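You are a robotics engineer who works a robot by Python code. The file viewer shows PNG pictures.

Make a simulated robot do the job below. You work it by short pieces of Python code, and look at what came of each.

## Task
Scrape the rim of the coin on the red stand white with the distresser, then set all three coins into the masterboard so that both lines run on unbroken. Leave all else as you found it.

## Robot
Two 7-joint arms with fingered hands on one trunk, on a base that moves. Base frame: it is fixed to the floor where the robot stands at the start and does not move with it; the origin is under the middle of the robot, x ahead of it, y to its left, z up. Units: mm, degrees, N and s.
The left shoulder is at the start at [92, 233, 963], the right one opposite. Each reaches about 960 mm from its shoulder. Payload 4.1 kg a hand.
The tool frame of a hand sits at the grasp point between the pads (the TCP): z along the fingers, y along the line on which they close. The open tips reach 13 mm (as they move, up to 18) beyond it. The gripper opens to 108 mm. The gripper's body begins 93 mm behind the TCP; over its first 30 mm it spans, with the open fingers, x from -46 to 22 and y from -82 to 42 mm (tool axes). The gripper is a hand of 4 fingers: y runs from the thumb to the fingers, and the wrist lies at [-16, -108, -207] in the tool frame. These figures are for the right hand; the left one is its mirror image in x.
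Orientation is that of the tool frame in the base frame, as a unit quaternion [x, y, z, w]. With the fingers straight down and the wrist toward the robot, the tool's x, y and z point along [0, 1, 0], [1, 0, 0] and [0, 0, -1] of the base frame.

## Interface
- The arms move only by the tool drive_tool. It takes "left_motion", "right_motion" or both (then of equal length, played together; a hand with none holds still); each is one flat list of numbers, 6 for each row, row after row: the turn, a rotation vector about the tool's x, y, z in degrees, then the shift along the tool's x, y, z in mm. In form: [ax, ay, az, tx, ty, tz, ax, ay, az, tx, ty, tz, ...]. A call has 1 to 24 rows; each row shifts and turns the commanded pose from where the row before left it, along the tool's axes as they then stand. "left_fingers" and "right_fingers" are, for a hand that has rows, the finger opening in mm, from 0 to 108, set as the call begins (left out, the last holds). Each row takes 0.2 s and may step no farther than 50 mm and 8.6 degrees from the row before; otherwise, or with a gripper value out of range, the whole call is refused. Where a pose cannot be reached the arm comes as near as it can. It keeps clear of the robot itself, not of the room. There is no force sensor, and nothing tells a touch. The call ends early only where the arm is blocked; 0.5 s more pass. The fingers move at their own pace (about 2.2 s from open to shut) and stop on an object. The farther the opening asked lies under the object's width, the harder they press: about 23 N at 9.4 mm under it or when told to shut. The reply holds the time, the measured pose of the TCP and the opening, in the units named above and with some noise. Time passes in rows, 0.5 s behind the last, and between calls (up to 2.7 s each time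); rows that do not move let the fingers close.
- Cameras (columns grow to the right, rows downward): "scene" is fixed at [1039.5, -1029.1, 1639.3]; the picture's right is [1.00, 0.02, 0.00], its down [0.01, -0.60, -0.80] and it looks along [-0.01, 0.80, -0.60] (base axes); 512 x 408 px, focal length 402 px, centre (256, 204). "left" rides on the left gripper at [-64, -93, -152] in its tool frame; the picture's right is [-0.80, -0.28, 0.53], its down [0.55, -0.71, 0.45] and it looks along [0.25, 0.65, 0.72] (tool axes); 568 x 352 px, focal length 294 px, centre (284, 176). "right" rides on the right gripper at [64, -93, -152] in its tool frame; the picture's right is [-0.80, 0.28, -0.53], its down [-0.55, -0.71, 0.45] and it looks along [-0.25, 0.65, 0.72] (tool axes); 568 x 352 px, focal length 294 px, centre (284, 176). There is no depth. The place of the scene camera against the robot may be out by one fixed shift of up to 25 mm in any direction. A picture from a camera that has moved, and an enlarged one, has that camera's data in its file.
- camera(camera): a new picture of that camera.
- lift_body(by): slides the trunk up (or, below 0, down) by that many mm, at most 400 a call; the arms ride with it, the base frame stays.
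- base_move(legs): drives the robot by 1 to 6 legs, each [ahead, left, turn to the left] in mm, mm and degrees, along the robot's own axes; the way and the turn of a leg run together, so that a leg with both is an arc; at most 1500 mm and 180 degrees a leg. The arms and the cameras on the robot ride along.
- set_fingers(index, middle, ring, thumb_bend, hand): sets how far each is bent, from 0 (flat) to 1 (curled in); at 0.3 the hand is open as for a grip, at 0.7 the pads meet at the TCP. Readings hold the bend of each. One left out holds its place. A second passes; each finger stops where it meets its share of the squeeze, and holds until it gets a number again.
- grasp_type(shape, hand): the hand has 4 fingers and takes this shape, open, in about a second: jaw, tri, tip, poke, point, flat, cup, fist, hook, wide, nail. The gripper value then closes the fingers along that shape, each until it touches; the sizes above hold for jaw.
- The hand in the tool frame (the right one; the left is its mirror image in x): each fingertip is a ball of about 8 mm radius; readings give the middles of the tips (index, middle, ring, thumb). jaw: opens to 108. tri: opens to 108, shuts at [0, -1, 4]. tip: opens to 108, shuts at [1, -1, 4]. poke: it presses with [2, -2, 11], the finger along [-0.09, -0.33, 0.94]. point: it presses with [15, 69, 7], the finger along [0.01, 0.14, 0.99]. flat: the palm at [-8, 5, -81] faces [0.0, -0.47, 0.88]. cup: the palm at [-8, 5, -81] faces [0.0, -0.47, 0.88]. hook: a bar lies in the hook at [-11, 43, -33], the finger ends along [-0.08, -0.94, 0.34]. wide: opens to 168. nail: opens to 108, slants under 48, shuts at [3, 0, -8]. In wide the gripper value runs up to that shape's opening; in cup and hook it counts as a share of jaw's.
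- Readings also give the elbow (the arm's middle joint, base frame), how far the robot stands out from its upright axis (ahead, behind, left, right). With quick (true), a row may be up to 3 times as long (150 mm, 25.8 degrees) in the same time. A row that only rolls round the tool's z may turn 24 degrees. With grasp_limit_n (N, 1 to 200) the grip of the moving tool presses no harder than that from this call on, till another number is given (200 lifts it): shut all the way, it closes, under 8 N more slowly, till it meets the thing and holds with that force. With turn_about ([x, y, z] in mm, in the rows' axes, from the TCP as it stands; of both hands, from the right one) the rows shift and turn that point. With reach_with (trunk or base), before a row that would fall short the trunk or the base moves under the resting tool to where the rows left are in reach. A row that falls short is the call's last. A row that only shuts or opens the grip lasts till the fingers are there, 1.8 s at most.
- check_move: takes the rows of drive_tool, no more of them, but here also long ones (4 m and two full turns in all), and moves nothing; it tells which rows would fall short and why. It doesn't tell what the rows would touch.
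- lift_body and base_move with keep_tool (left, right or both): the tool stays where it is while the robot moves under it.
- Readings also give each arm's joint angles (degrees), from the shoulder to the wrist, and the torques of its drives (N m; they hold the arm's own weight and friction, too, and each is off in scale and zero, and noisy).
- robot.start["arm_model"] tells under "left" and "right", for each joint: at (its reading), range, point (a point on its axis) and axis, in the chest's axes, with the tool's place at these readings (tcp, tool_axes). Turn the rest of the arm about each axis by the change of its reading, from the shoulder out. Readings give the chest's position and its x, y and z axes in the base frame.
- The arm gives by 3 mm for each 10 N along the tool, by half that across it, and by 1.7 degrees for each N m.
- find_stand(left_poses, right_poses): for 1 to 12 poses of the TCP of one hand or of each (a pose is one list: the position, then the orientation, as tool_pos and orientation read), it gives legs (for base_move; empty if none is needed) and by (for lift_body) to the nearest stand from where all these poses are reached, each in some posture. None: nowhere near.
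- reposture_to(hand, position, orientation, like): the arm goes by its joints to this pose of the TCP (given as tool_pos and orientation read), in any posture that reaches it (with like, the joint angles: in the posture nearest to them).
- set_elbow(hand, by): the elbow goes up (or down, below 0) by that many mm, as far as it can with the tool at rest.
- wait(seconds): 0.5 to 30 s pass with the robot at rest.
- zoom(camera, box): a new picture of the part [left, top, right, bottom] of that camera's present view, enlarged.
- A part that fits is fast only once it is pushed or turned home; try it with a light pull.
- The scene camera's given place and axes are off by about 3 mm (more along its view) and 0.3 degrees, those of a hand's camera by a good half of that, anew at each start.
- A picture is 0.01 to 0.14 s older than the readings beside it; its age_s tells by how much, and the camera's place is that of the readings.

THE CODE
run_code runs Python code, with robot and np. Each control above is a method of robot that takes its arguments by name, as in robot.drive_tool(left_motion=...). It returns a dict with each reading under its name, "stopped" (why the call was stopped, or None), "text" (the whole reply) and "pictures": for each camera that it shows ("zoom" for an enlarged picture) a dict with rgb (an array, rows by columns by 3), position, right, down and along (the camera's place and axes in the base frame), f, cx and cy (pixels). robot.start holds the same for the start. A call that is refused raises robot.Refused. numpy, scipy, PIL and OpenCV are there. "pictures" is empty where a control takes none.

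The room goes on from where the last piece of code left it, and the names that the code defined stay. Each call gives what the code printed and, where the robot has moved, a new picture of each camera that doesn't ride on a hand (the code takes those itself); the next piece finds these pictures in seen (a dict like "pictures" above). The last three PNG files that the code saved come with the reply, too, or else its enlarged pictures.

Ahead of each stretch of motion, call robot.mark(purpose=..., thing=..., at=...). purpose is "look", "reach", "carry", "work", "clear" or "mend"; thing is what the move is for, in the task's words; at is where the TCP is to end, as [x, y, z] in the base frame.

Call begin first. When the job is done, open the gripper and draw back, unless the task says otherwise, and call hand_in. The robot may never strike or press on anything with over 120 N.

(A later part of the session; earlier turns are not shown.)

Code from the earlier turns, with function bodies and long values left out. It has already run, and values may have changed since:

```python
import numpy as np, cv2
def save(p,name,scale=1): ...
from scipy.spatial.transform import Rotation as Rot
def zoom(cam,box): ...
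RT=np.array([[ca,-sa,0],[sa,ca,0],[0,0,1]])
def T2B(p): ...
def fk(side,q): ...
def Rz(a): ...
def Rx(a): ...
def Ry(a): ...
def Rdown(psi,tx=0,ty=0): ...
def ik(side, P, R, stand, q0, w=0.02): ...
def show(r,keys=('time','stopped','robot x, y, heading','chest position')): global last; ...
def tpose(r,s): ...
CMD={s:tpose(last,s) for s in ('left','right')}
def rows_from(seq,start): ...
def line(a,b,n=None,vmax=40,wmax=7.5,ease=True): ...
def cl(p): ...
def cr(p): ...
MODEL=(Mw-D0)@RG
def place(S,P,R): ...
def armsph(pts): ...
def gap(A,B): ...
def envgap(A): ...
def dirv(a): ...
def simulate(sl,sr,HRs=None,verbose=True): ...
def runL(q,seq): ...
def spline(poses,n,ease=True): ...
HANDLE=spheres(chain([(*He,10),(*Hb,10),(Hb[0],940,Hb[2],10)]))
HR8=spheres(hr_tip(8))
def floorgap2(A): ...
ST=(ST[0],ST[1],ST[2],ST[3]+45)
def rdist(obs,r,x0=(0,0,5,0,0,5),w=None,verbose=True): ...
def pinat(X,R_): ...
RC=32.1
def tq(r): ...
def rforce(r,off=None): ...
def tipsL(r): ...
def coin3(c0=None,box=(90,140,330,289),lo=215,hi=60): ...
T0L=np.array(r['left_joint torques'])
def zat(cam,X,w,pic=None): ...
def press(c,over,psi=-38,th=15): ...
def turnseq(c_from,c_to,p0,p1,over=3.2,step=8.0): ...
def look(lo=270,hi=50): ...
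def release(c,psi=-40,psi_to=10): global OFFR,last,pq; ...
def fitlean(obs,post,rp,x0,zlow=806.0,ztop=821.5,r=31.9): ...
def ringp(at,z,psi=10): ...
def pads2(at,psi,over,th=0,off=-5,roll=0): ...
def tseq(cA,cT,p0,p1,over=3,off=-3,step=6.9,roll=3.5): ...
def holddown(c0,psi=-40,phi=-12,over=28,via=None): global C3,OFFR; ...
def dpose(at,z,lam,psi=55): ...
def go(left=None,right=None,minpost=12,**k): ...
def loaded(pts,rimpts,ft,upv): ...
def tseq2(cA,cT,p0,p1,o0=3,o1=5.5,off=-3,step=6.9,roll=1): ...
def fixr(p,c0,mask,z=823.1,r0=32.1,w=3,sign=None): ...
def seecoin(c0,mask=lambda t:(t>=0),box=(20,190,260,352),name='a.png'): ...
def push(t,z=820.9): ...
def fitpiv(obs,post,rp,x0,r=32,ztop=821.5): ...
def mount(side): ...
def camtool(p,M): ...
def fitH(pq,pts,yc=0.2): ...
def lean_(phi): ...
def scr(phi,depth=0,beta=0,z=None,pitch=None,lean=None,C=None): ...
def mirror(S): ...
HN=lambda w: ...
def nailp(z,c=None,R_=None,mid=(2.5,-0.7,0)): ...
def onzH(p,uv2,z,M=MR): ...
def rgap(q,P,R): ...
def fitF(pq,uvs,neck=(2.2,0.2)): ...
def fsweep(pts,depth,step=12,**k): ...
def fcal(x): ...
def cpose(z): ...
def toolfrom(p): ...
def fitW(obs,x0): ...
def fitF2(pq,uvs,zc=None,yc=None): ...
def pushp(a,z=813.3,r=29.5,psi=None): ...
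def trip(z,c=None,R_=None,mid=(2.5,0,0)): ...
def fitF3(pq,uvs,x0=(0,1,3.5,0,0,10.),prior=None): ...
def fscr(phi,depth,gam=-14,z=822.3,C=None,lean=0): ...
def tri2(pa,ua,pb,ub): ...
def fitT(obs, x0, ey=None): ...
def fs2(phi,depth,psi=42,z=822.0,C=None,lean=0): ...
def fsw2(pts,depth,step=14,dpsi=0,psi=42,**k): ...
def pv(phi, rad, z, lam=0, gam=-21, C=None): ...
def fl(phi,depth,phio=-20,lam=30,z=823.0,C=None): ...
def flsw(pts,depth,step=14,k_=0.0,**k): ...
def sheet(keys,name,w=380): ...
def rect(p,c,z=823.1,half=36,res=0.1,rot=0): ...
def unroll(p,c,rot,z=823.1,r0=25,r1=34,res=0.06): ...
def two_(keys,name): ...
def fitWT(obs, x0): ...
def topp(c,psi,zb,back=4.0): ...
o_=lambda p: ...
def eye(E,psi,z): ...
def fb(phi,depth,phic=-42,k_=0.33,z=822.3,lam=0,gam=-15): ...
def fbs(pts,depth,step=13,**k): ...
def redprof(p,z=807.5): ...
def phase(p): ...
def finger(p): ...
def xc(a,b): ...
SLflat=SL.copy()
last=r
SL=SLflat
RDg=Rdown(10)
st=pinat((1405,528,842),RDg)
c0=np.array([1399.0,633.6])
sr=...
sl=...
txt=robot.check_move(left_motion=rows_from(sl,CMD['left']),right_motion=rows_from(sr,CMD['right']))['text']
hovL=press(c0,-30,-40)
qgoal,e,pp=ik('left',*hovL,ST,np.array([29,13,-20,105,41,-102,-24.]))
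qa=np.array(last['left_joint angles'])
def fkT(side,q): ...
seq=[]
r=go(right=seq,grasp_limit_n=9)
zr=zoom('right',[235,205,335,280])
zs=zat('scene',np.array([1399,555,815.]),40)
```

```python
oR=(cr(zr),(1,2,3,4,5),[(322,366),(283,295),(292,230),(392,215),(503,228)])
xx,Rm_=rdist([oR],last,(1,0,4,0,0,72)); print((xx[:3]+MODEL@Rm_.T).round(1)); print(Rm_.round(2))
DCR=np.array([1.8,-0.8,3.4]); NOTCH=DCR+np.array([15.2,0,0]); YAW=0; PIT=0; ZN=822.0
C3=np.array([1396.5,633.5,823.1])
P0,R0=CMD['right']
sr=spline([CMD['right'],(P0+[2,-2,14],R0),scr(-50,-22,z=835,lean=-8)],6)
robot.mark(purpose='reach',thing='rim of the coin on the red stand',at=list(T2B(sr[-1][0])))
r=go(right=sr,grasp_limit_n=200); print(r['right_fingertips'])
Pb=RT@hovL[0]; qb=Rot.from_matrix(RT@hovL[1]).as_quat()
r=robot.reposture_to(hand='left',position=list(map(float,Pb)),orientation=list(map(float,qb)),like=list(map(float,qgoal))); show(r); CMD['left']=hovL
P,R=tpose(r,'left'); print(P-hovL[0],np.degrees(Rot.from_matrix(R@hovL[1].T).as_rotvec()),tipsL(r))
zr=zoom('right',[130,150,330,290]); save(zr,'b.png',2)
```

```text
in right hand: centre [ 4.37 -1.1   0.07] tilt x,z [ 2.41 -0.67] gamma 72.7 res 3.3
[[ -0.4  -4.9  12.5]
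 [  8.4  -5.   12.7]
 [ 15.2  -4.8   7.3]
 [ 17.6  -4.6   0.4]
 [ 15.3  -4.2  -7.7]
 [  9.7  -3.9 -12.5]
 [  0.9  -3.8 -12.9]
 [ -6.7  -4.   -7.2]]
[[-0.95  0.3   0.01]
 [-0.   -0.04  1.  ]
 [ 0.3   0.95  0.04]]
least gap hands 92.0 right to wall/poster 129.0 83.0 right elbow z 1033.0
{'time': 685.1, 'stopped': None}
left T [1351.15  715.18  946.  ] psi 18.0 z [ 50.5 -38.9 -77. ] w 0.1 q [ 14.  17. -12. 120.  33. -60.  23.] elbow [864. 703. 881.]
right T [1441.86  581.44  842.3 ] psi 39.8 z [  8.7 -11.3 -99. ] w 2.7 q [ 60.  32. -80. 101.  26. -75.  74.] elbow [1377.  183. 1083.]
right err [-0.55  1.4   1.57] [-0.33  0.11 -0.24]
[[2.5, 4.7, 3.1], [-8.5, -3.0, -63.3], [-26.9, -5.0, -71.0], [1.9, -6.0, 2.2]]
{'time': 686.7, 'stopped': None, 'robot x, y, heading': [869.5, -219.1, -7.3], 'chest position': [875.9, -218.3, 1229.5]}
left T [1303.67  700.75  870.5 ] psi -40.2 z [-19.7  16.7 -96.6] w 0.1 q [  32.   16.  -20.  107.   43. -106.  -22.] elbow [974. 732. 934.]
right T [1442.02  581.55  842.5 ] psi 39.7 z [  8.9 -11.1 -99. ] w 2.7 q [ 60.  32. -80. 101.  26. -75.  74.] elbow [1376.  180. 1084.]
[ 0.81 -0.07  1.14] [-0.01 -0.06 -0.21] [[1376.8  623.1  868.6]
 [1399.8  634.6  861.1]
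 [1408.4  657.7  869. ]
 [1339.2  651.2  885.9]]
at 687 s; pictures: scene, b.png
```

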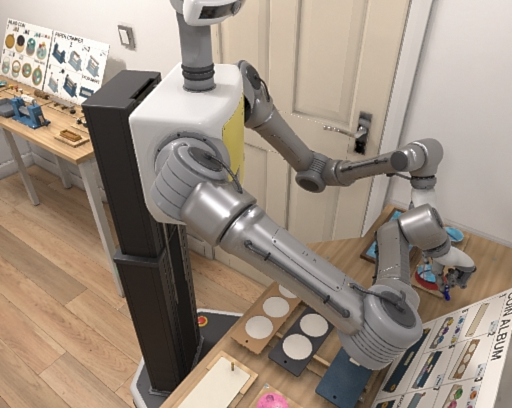

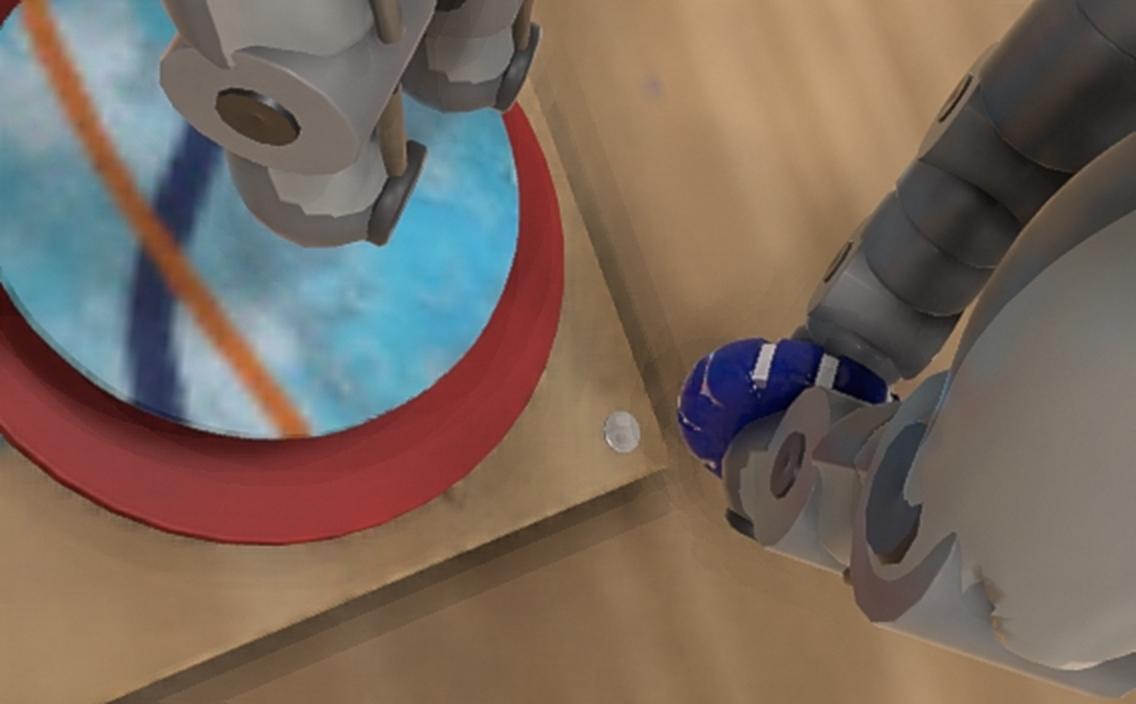

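```python
reps=sorted([(v['time'],k,v) for k,v in globals().items() if isinstance(v,dict) and 'right_fingertips' in v and 'time' in v],key=lambda t:t[0])
for t,k,v in reps: print(t,k,v['right_shape'],v['right_gripper_width'],np.array(v['right_fingertips'])[[0,3]].tolist(),v['right_bend'])
zr=zoom('right',[240,210,330,275]); save(zr,'a.png',2); zs=zat('scene',np.array([1443,581,838.]),30); save(zs,'b.png',2); zl=zat('left',np.array([1443,581,838.]),80); save(zl,'c.png',2)
```

```text
55.0 r1 point 0.0 [[14.6, 70.1, -0.8], [11.3, 34.0, -29.1]] [0.26, 0.99, 1.0, 0.99]
107.0 r0 point 0.1 [[14.8, 67.0, 1.3], [11.3, 34.0, -29.1]] [0.27, 0.99, 1.0, 0.99]
210.2 rA tip 0.4 [[1.6, 4.9, 4.0], [0.6, -6.7, 1.5]] [0.7, 1.0, 1.0, 0.69]
640.8 rH tri 21.7 [[8.8, 19.8, 3.9], [-1.4, -18.9, 3.2]] [0.61, 0.63, 1.0, 0.63]
680.9 rF tip 2.9 [[0.2, 8.7, 3.7], [1.3, -10.1, 3.1]] [0.68, 1.0, 1.0, 0.69]
686.7 r tip 2.7 [[2.5, 4.7, 3.1], [1.9, -6.0, 2.2]] [0.71, 1.0, 1.0, 0.7]
686.7 last tip 2.7 [[2.5, 4.7, 3.1], [1.9, -6.0, 2.2]] [0.71, 1.0, 1.0, 0.7]
at 687 s; pictures: a.png, b.png, c.png
```

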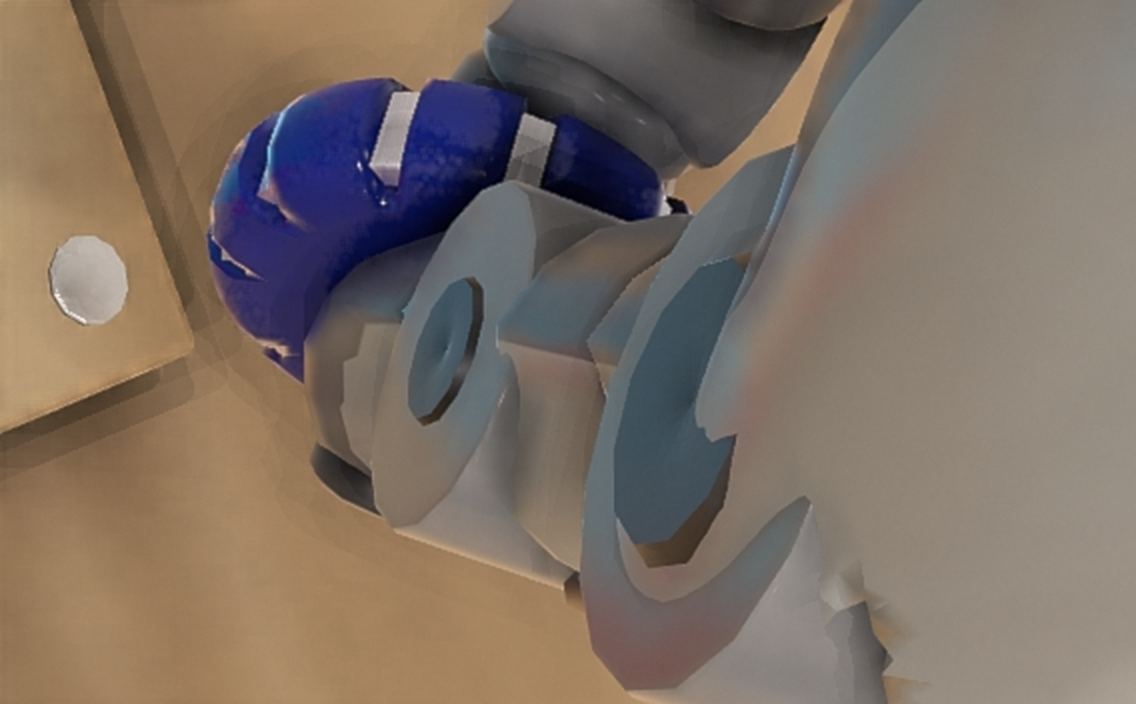

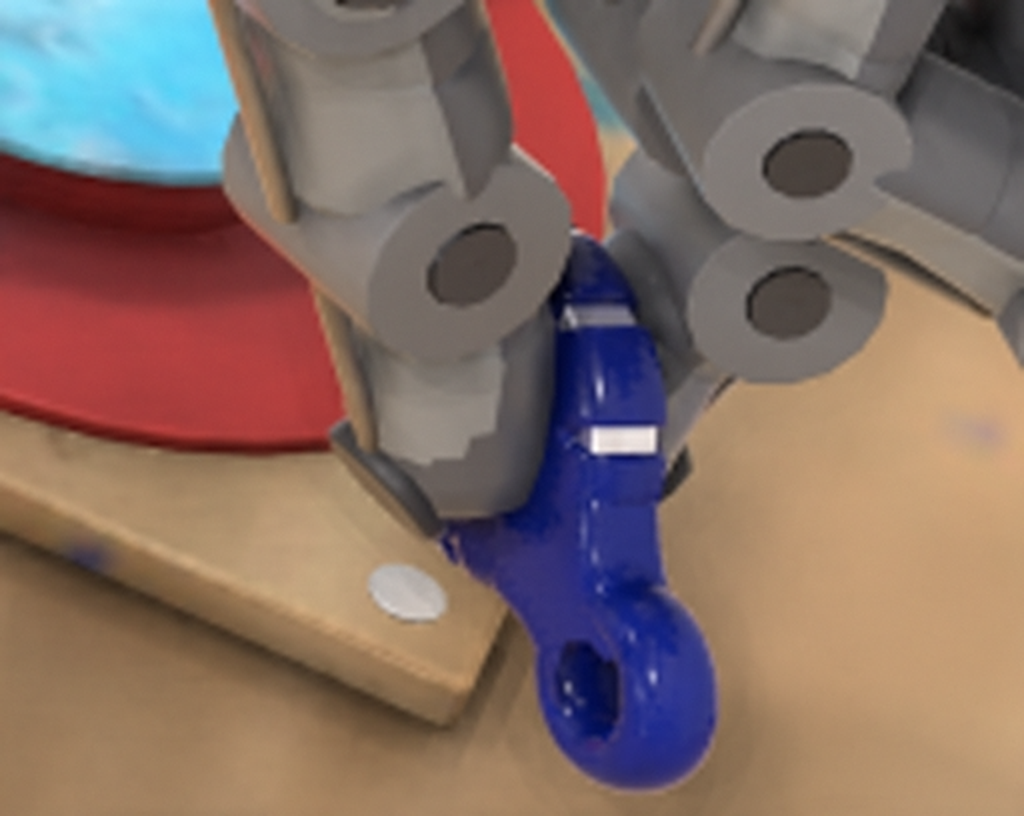

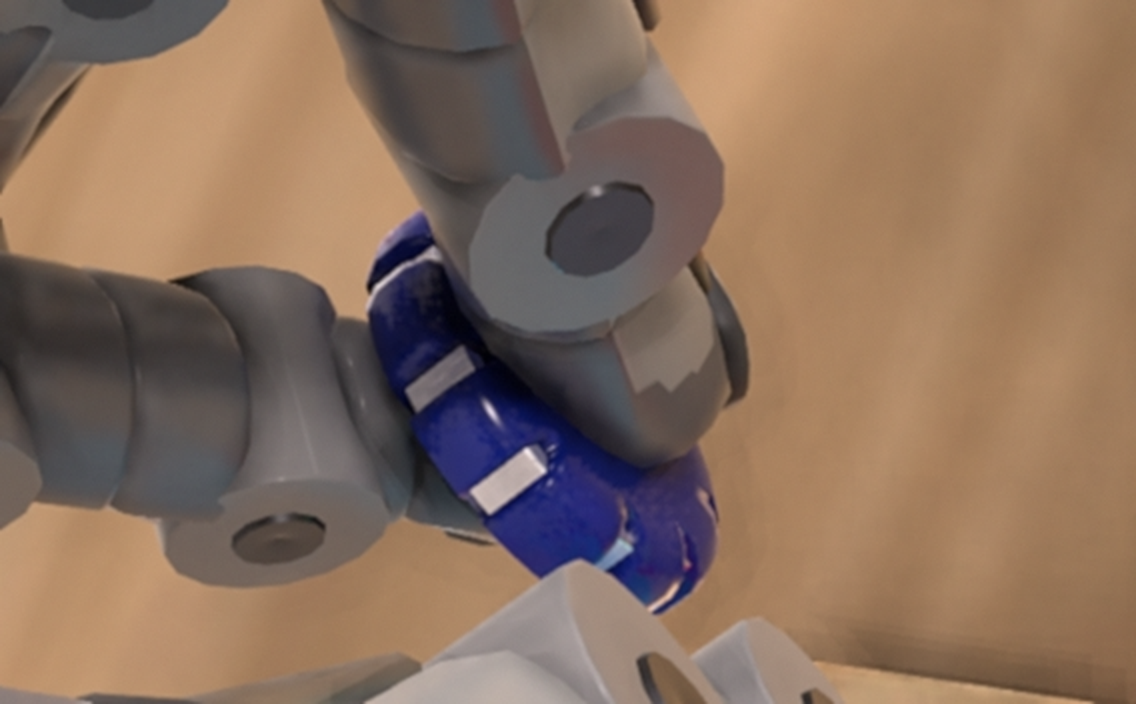

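```python
oR=(cr(zr),(1,2,3,4),[(280,352),(240,268),(268,192),(385,178)])
oL=(cl(zl),(2,3,4,5,6),[(690,560),(625,546),(537,460),(468,360),(434,254)])
x0=(3,0,3,0,0,72)
rdist([oL],last,x0); rdist([oR],last,x0); xx,Rm_=rdist([oL,oR],last,x0)
PR,RR=tpose(last,'right'); print((xx[:3]+MODEL@Rm_.T).round(1))
for i in range(3):
    X,e=tri2(cl(zl),oL[2][i],cr(zr),oR[2][i+1]); print(i+2,(RR.T@(X-PR)).round(1),round(e,1))
c,p=coin3(np.array([1395,634.5]),box=(90,140,330,289),lo=200,hi=45); print(c)
```

```text
in right hand: centre [11.59 -1.49 -6.75] tilt x,z [ 5.68 -0.68] gamma 66.8 res 0.9
in right hand: centre [ 6.1  -4.43 -6.64] tilt x,z [1.56 2.09] gamma 68.9 res 2.4
in right hand: centre [2.82 2.49 3.82] tilt x,z [ 8.13 -0.14] gamma 68.7 res 6.6
[[-1.  -2.6 16.1]
 [ 7.8 -2.5 15.7]
 [14.2 -1.7  9.9]
 [16.  -0.7  2.9]
 [13.2  0.4 -4.9]
 [ 7.3  1.  -9.3]
 [-1.5  1.  -9.1]
 [-8.7  0.2 -2.9]]
2 [12.8  0.  13.4] 0.6
3 [15.8  0.4  4.3] 0.9
4 [11.8  1.1 -2.9] 1.4
coin [1394.54  635.96   32.06] 0.09 {'orange': [(131.6, 6.0), (254.3, 6.0)], 'blue': [(226.9, 8.5)]}
[1394.54  635.96   32.06]
at 687 s; pictures: 1304_zoom.png
```

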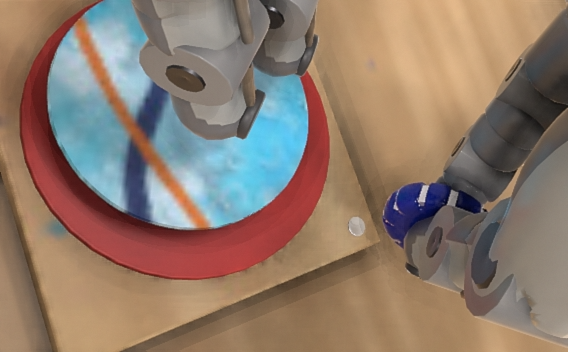

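```python
DCR=np.array([2.7,-0.6,3.6]); NOTCH=np.array([17.8,-0.6,3.6]); YAW=0; PIT=-3; ZN=822.0
c0=np.array([1396.5,634.6]); hp2=np.array([1404.5,631.0])
sl=line(CMD['left'],press(c0,-3,-40),n=3)+[press(c0,2,-40)]+line(press(c0,2,-40),press(c0,26,-40),n=4)+line(press(c0,26,-40),press(hp2,27,-40),n=3)
C3=np.array([1402.0,631.5,823.1])
sr=[CMD['right']]*4+line(CMD['right'],scr(-45,-7),n=7)
robot.mark(purpose='reach',thing='rim of the coin on the red stand',at=list(T2B(sr[-1][0])))
r=go(left=sl,right=sr); print(tipsL(r),r['left_bend'],np.array(r['left_joint torques'])-T0L); OFFR=tq(r); rH=r
c,p=coin3(C3,lo=235,hi=45); save(p,'a.png',2); C3=np.r_[c[:2],823.1]
P,R=tpose(last,'right'); n_=P+R@NOTCH; d=n_[:2]-c[:2]; print('notch',n_, np.linalg.norm(d).round(1))
```

```text
least gap hands 46.0 right to wall/poster 129.0 90.0 right elbow z 1073.0
left elbow at end [956 724 919] least gap to wall/handle 106 91 ik err 0
{'time': 690.1, 'stopped': None}
left T [1305.62  700.39  823.5 ] psi -40.1 z [-12.   12.3 -98.5] w 104.0 q [ 28.  19. -23. 104.  44. -94. -25.] elbow [939. 739. 920.]
right T [1442.34  592.57  827.4 ] psi 45.1 z [ 11.2  -4.6 -99.3] w 2.7 q [ 58.  33. -80.  99.  22. -67.  72.] elbow [1375.  175. 1072.]
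left err [ 1.85 -1.34 11.14] [-2.59 -4.58 -0.28]
right err [ 0.15  0.67 -0.07] [-0.53 -0.08 -0.28]
[[1378.5  620.4  831.8]
 [1404.2  631.   829.4]
 [1411.3  656.8  831.9]
 [1339.7  651.6  843.9]] [0.0, 0.0, 0.0, 0.3] [ -6.99   1.58  -5.8  -11.45  -0.51  -2.95   0.03]
coin [1400.23  633.21   32.35] 0.1 {'orange': [(254.7, 6.0)], 'blue': [(183.0, 5.5), (187.7, 2.0), (194.9, 9.5), (227.5, 9.0)]}
notch [1429.86  604.53  821.81] 41.2
at 690 s; pictures: scene, a.png
```

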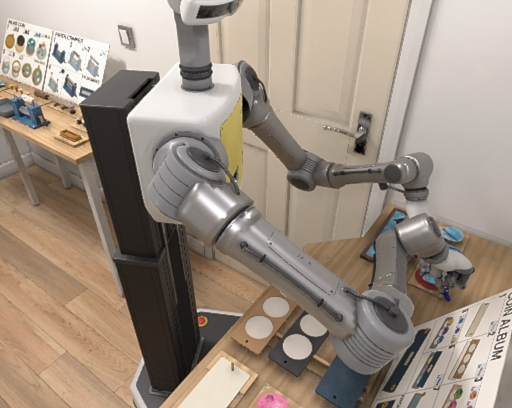

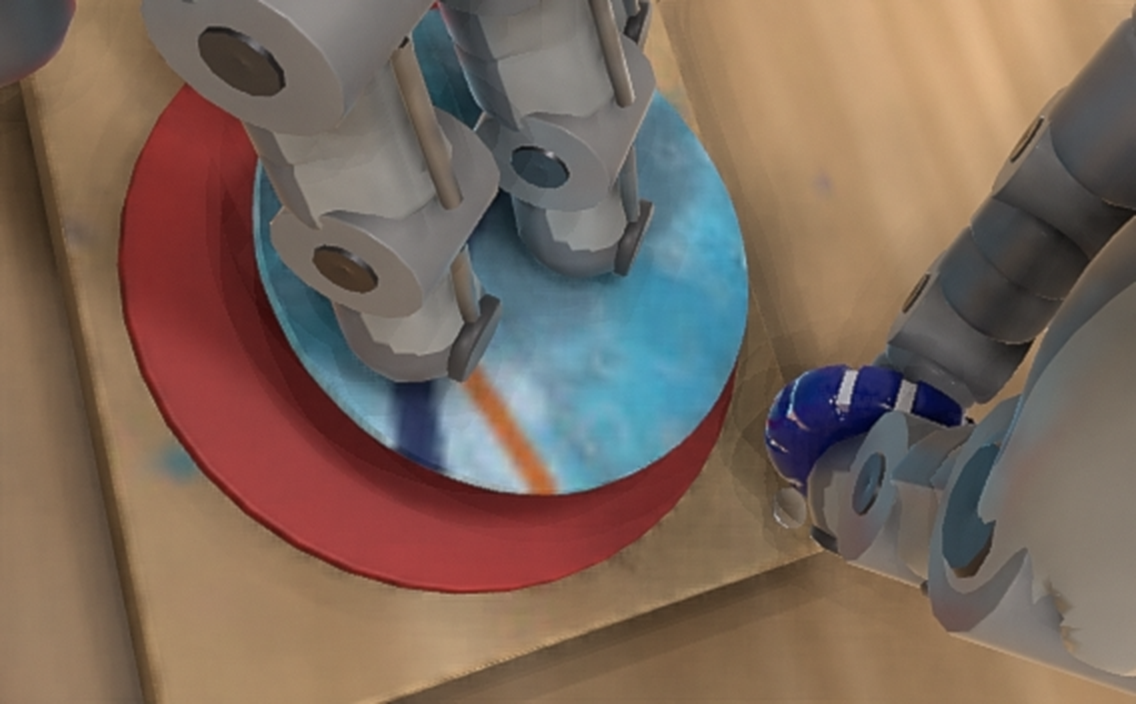

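```python
OFF=np.array([0,-0.9,-0.6])
def wheel(phi,elev,depth,lean=-6,beta=0,pitch=-3,rr=RC,zz=823.1):
    # disc touches the point (rr, zz) of the coin from the direction elev above the outward horizontal
    R_=Rdown(phi+90+beta)@Ry(lean)@Rx(pitch); n=np.cos(np.radians(elev))*dirv(phi)+np.array([0,0,np.sin(np.radians(elev))])
    c=C3+rr*dirv(phi); c[2]=zz
    return c+(15.1-depth)*n-R_@DCR+OFF,R_
def wsw(pts,elev,depth,step=8,**k):
    o=[]
    for p0,p1 in zip(pts[:-1],pts[1:]):
        n=int(np.ceil(abs(p1-p0)/step)); t=np.arange(1,n+1)/n; t=0.7*t+0.3*(3*t**2-2*t**3)
        o+=[wheel(p,elev,depth,**k) for p in p0+(p1-p0)*t]
    return o
kA=dict(lean=-6)
seq=line(CMD['right'],wheel(-45,45,-3,**kA),n=2)+[wheel(-46,45,1,**kA)]+wsw([-46,-72,-40,-72,-40,-56],45,2.6,step=11,**kA)
robot.mark(purpose='work',thing='rim of the coin on the red stand',at=list(T2B(seq[-1][0])))
r=go(right=seq,quick=True); print(r['right_fingertips'],rforce(r)[:2],np.array(r['right_joint torques'])-np.array(rH['right_joint torques']))
c,p=coin3(C3,lo=235,hi=45)
zr=zoom('right',[190,205,320,300]); save(zr,'a.png',2); zs=zat('scene',np.array([1415,612,824.]),40); save(zs,'b.png',2)
```

```text
least gap hands 24.0 right to wall/poster 135.0 96.0 right elbow z 1042.0
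{'time': 694.0, 'stopped': None}
left T [1308.56  698.41  824.9 ] psi -40.1 z [-11.2  12.1 -98.6] w 104.0 q [ 28.  19. -23. 104.  44. -94. -25.] elbow [943. 741. 922.]
right T [1425.45  598.07  838.9 ] psi 34.5 z [ 10.7  -5.9 -99.3] w 2.7 q [ 57.  29. -79. 100.  20. -79.  81.] elbow [1364.  196. 1063.]
right err [0.7  1.38 3.67] [-0.09 -0.28  0.18]
[[2.5, 4.7, 3.1], [-9.7, -3.5, -63.3], [-26.9, -5.0, -71.0], [1.7, -6.6, 2.5]] (array([-0.9,  5.2]), array([0.91, 0.11, 0.04])) [-1.51 -3.11 -2.17  0.38  0.86 -0.01  0.04]
coin [1399.68  633.58   31.96] 0.04 {'orange': [(254.2, 5.5)], 'blue': [(227.3, 9.5)]}
at 694 s; pictures: scene, a.png, b.png
```

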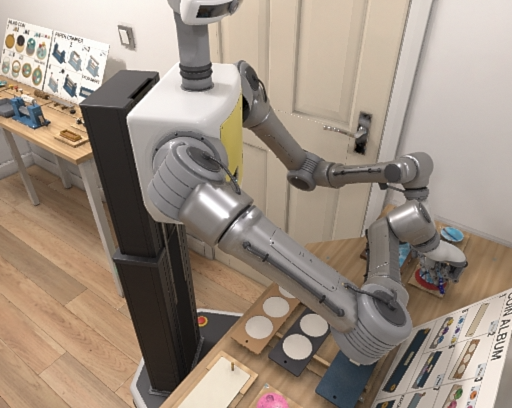

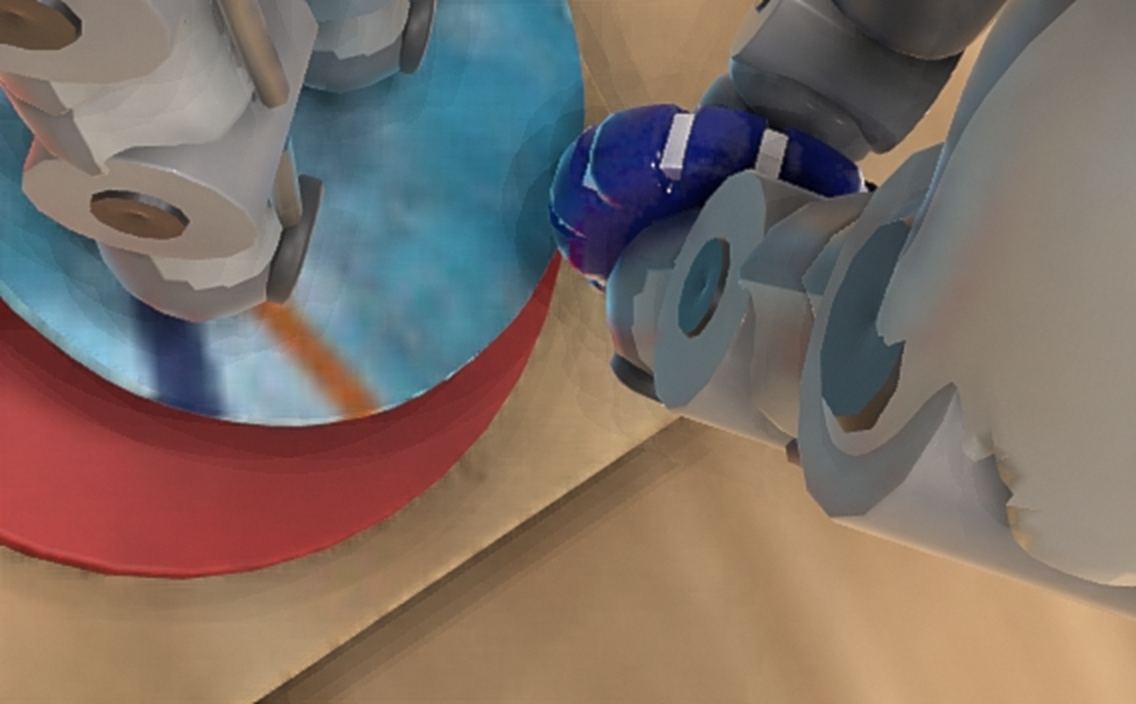

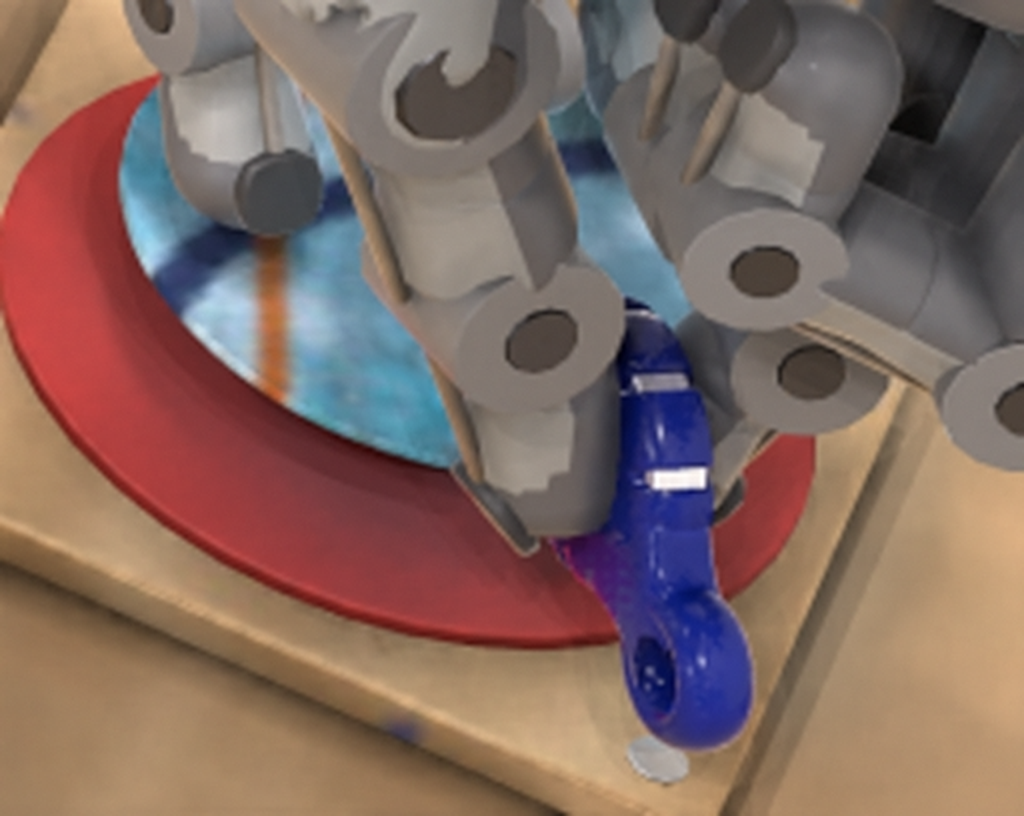

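```python
C3=np.array([1399.8,633.5,823.1]); OFF=np.array([0,-0.9,-1.0])
kB=dict(lean=2,rr=31.0)
seq=[wheel(-54,55,-3,lean=-4),wheel(-50,78,-2.5,lean=-1),wheel(-47,90,-1,**kB),wheel(-45,90,1,**kB)]+wsw([-45,-16,-50,-16,-50,-30],90,1.3,step=11.5,**kB)
r=go(right=seq,quick=True); print(r['right_fingertips'],rforce(r)[:2],np.array(r['right_joint torques'])-np.array(rH['right_joint torques']))
c,p=coin3(C3,lo=235,hi=45)
zr=zoom('right',[190,205,320,300]); save(zr,'a.png',2); zs=zat('scene',np.array([1415,612,824.]),40); save(zs,'b.png',2)
```

```text
least gap hands 27.0 right to wall/poster 129.0 54.0 right elbow z 1060.0
{'time': 698.1, 'stopped': None}
left T [1307.88  699.04  824.7 ] psi -40.0 z [-11.3  12.1 -98.6] w 104.0 q [ 28.  19. -23. 104.  44. -94. -25.] elbow [943. 739. 926.]
right T [1429.89  615.8   841.1 ] psi 59.6 z [  0.2   5.8 -99.8] w 2.5 q [ 60.  36. -80.  98.  32. -50.  60.] elbow [1382.  166. 1095.]
right err [ 0.59 -0.24  1.67] [-0.27 -0.32 -0.29]
[[2.5, 4.7, 3.1], [-9.7, -3.5, -63.3], [-26.9, -5.0, -71.0], [1.7, -6.6, 2.5]] (array([1.8, 0.4]), array([-0.11, -0.37, -0.16])) [-1.37  1.52  0.22 -0.69  0.19  0.12 -0.02]
coin [1399.55  633.61   32.15] 0.05 {'orange': [(254.8, 6.0)], 'blue': [(227.5, 9.5), (317.1, 16.0)]}
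at 698 s; pictures: scene, a.png, b.png
```

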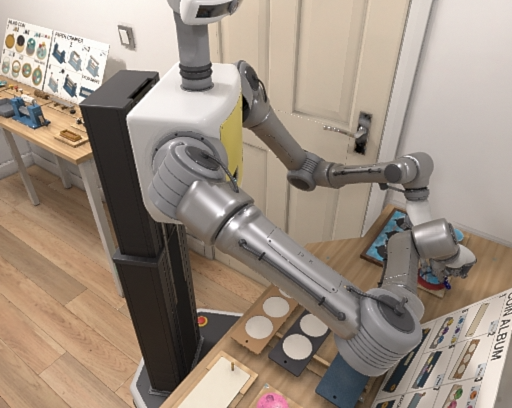

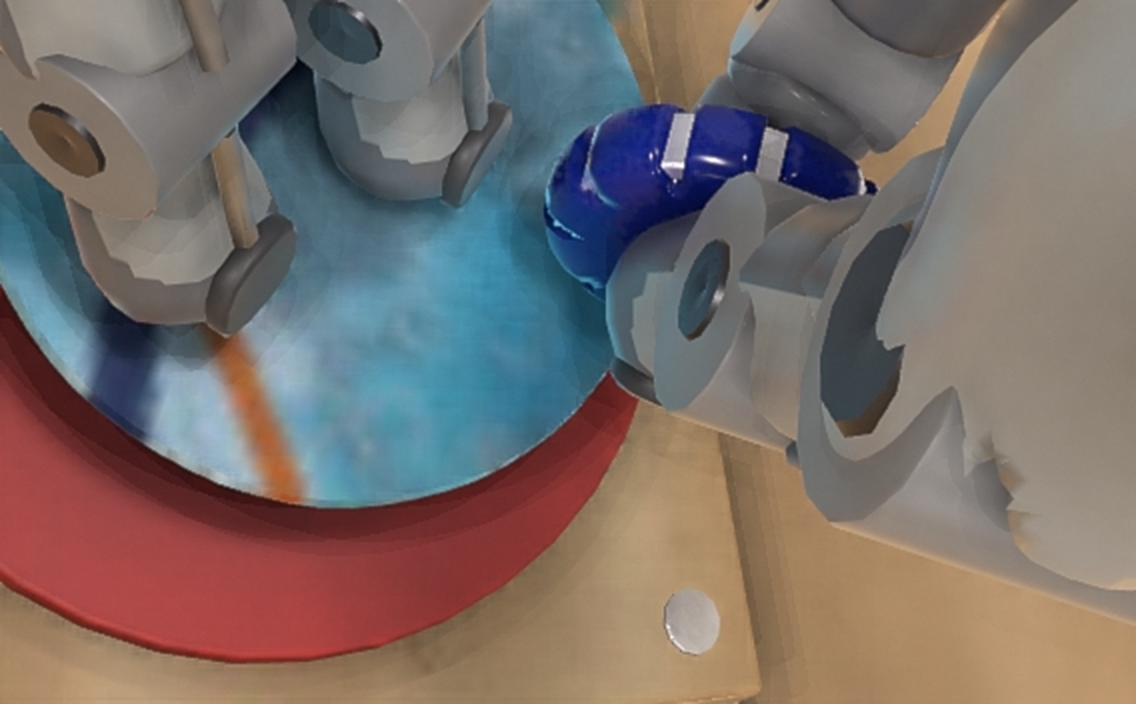

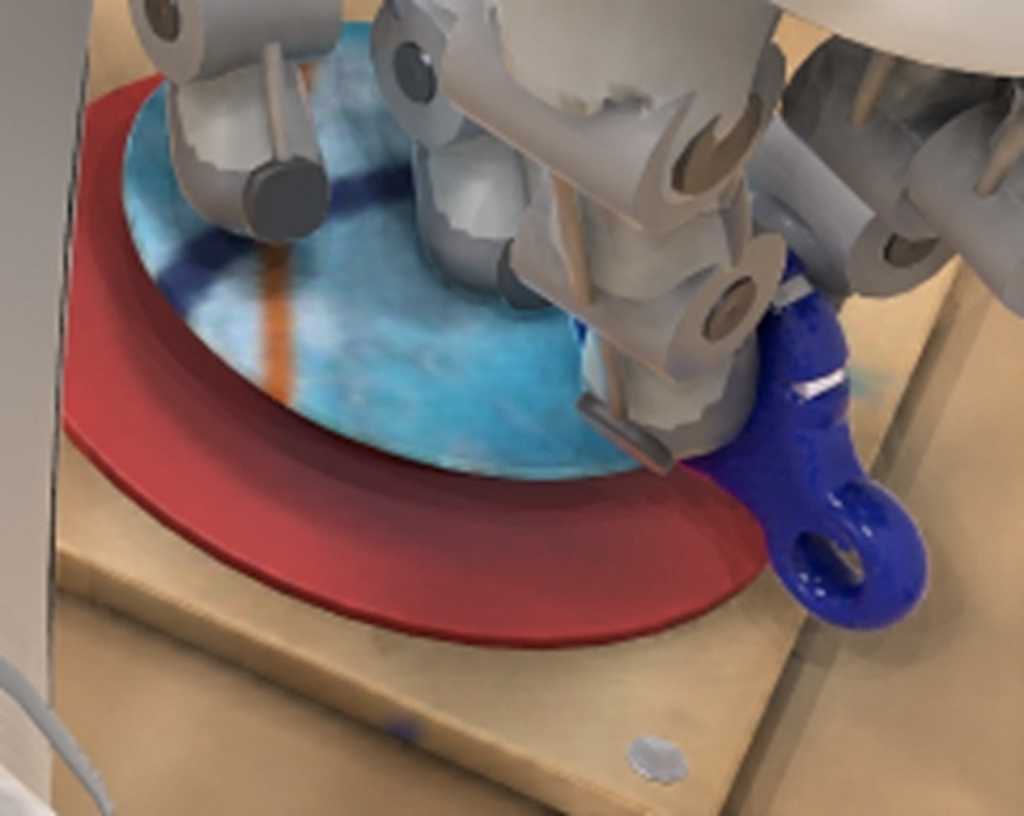

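```python
OFF=np.array([0,-0.9,-0.6])
seq=[wheel(-32,75,-2.5,lean=0),wheel(-35,45,-2,lean=-2),wheel(-37,25,1,lean=-3,zz=822.5)]
for i in range(10):
    ph=-38-1.0*i
    seq+=[wheel(ph,(4 if i%2==0 else 36),3.2,lean=(-9 if i%2==0 else 3),zz=822.5)]*1
    seq+=[wheel(ph-0.5,20,3.2,lean=-3,zz=822.5)]
r=go(right=seq,quick=True); print(r['right_fingertips'],rforce(r)[:2])
c,p=coin3(C3,lo=235,hi=45)
zr=zoom('right',[190,205,320,300]); save(zr,'a.png',2); zl=zat('left',np.array([1423,608,823.]),70); save(zl,'b.png',2)
```

```text
least gap hands 34.0 right to wall/poster 126.0 77.0 right elbow z 1062.0
{'time': 703.2, 'stopped': None}
left T [1307.63  699.23  825.  ] psi -40.0 z [-11.3  12.1 -98.6] w 104.0 q [ 28.  19. -23. 105.  44. -94. -25.] elbow [944. 738. 924.]
right T [1431.98  599.52  831.9 ] psi 42.5 z [  7.6  -0.5 -99.7] w 2.1 q [ 57.  32. -79. 100.  21. -68.  75.] elbow [1369.  175. 1070.]
right err [0.94 0.4  2.17] [-0.08 -0.12 -0.13]
[[2.2, 6.2, 3.4], [-9.7, -3.5, -63.3], [-26.9, -5.0, -71.0], [1.7, -6.6, 2.5]] (array([-3.3,  5.1]), array([0.95, 0.55, 0.05]))
coin [1399.71  632.44   32.08] 0.09 {'orange': [(139.3, 2.0), (254.4, 6.0)], 'blue': [(227.2, 9.0), (300.9, 2.5), (313.2, 16.5)]}
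at 703 s; pictures: scene, a.png, b.png
```

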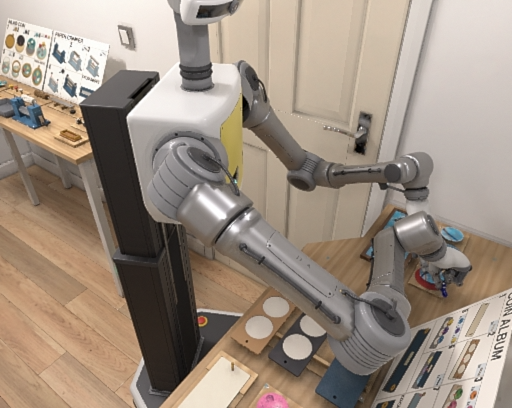

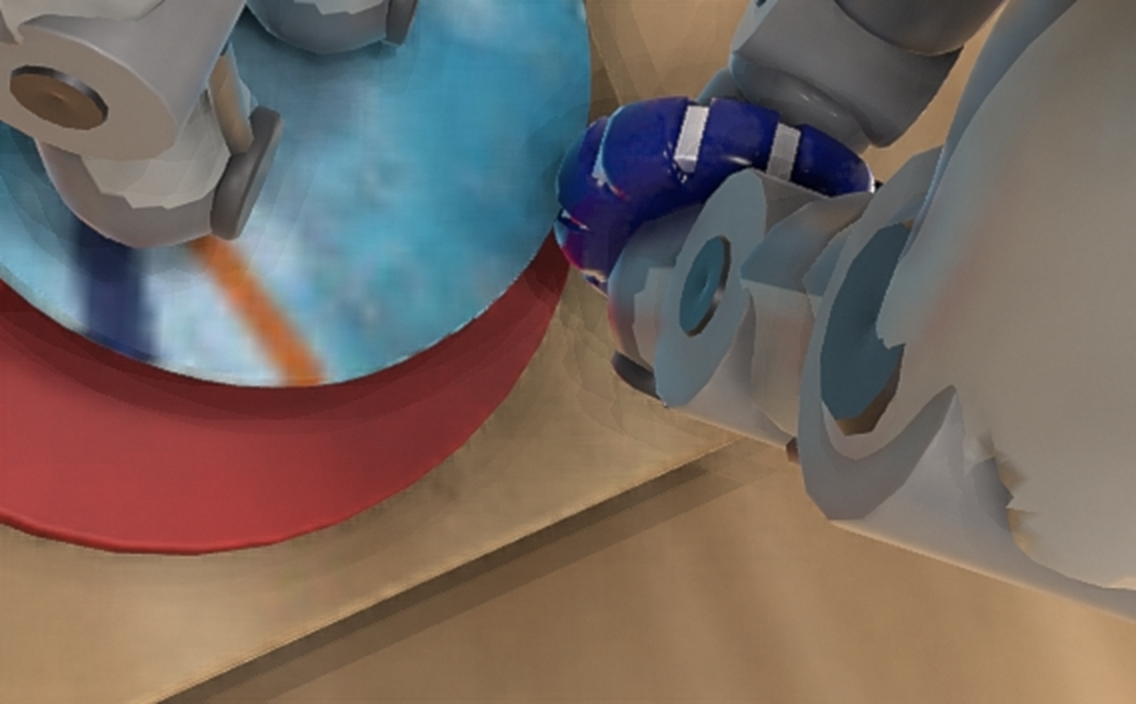

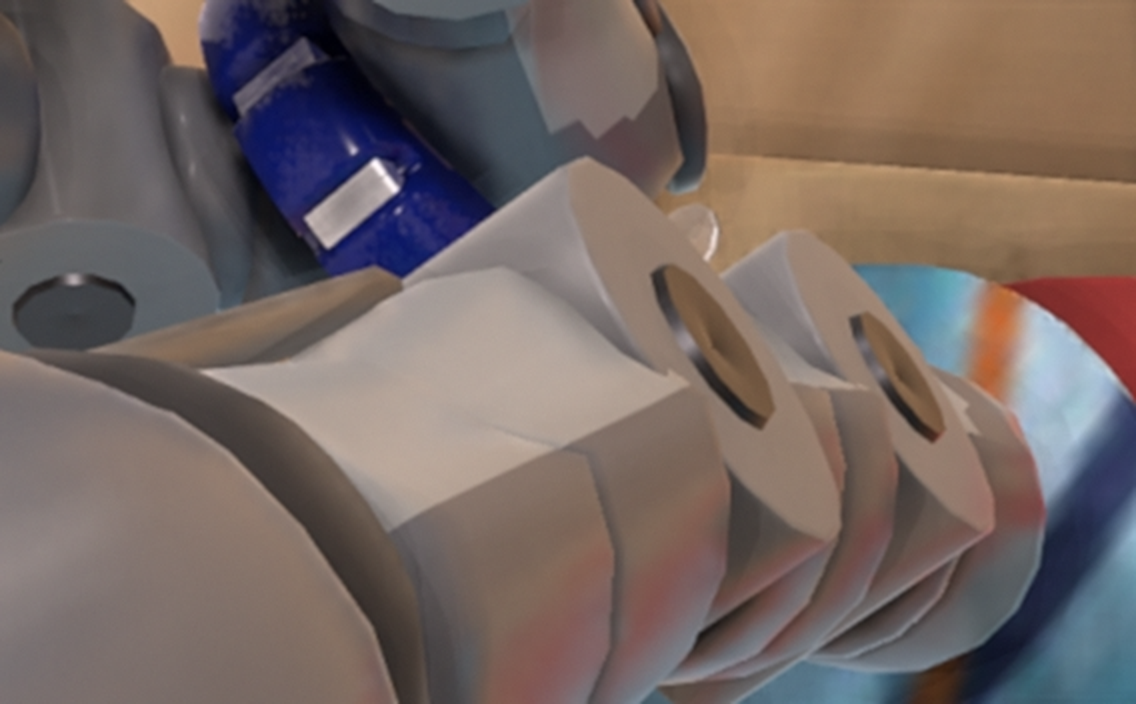

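```python
C3=np.array([1399.8,632.9,823.1]); NOTCH=np.array([17.5,-0.6,2.8])
def scr2(phi,depth,z=822.3,**k):
    p=scr(phi,depth,z=z,**k); return p[0]+OFF,p[1]
OFF=np.array([0,-0.6,-1.0])
seq=[wheel(-46,12,1,lean=-5,zz=822.5),scr2(-43,2,z=824),scr2(-37,3,z=823.2),scr2(-31,3,z=822.4),scr2(-25,3,z=821.6),scr2(-19,3,z=821.4),scr2(-13,3,z=822.3)]
sl=line(CMD['left'],press(hp2,40,-40,th=18),n=7)
r=go(left=sl,right=seq); print(r['right_fingertips'],rforce(r)[:2],tipsL(r),np.array(r['left_joint torques'])-T0L)
c,p=coin3(C3,lo=235,hi=45); save(p,'c.png',2)
P,R=tpose(last,'right'); n_=P+R@NOTCH; d=n_[:2]-c[:2]; print('notch',n_, np.linalg.norm(d).round(1))
zr=zoom('right',[235,212,295,250]); save(zr,'a.png',2); zs=zat('scene',np.array([1422,615,823.]),32); save(zs,'b.png',2)
```

```text
least gap hands 37.0 right to wall/poster 130.0 58.0 right elbow z 1068.0
left elbow at end [958 741 928] least gap to wall/handle 110 89 ik err 0
{'time': 705.1, 'stopped': None}
left T [1307.27  701.16  825.  ] psi -40.1 z [-11.3  13.1 -98.5] w 104.0 q [ 28.  19. -23. 104.  44. -94. -25.] elbow [941. 740. 924.]
right T [1445.92  623.54  828.4 ] psi 77.0 z [ 11.9   2.8 -99.3] w 2.0 q [ 65.  36. -87.  93.  38. -38.  42.] elbow [1389.  182. 1122.]
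left err [ 5.21 -1.84 19.53] [-4.07 -7.2  -0.51]
right err [0.99 1.2  2.46] [ 0.09 -0.29 -0.29]
[[2.2, 3.1, 2.0], [-9.7, -3.5, -63.3], [-26.9, -5.0, -71.0], [1.3, -8.9, 3.0]] (array([-4.2,  1.4]), array([0.54, 0.43, 0.24])) [[1379.9  620.9  833.1]
 [1404.3  631.6  829.2]
 [1412.3  657.7  833.1]
 [1341.1  652.1  845.2]] [-12.67   2.09 -10.29 -17.77  -0.67  -5.42  -0.01]
coin [1400.09  634.28   32.3 ] 0.08 {'orange': [(166.7, 4.0), (255.1, 5.5)], 'blue': [(180.6, 5.0), (192.2, 1.5), (227.9, 8.5)]}
notch [1429.19  627.04  823.68] 30.0
at 705 s; pictures: scene, c.png, a.png, b.png
```

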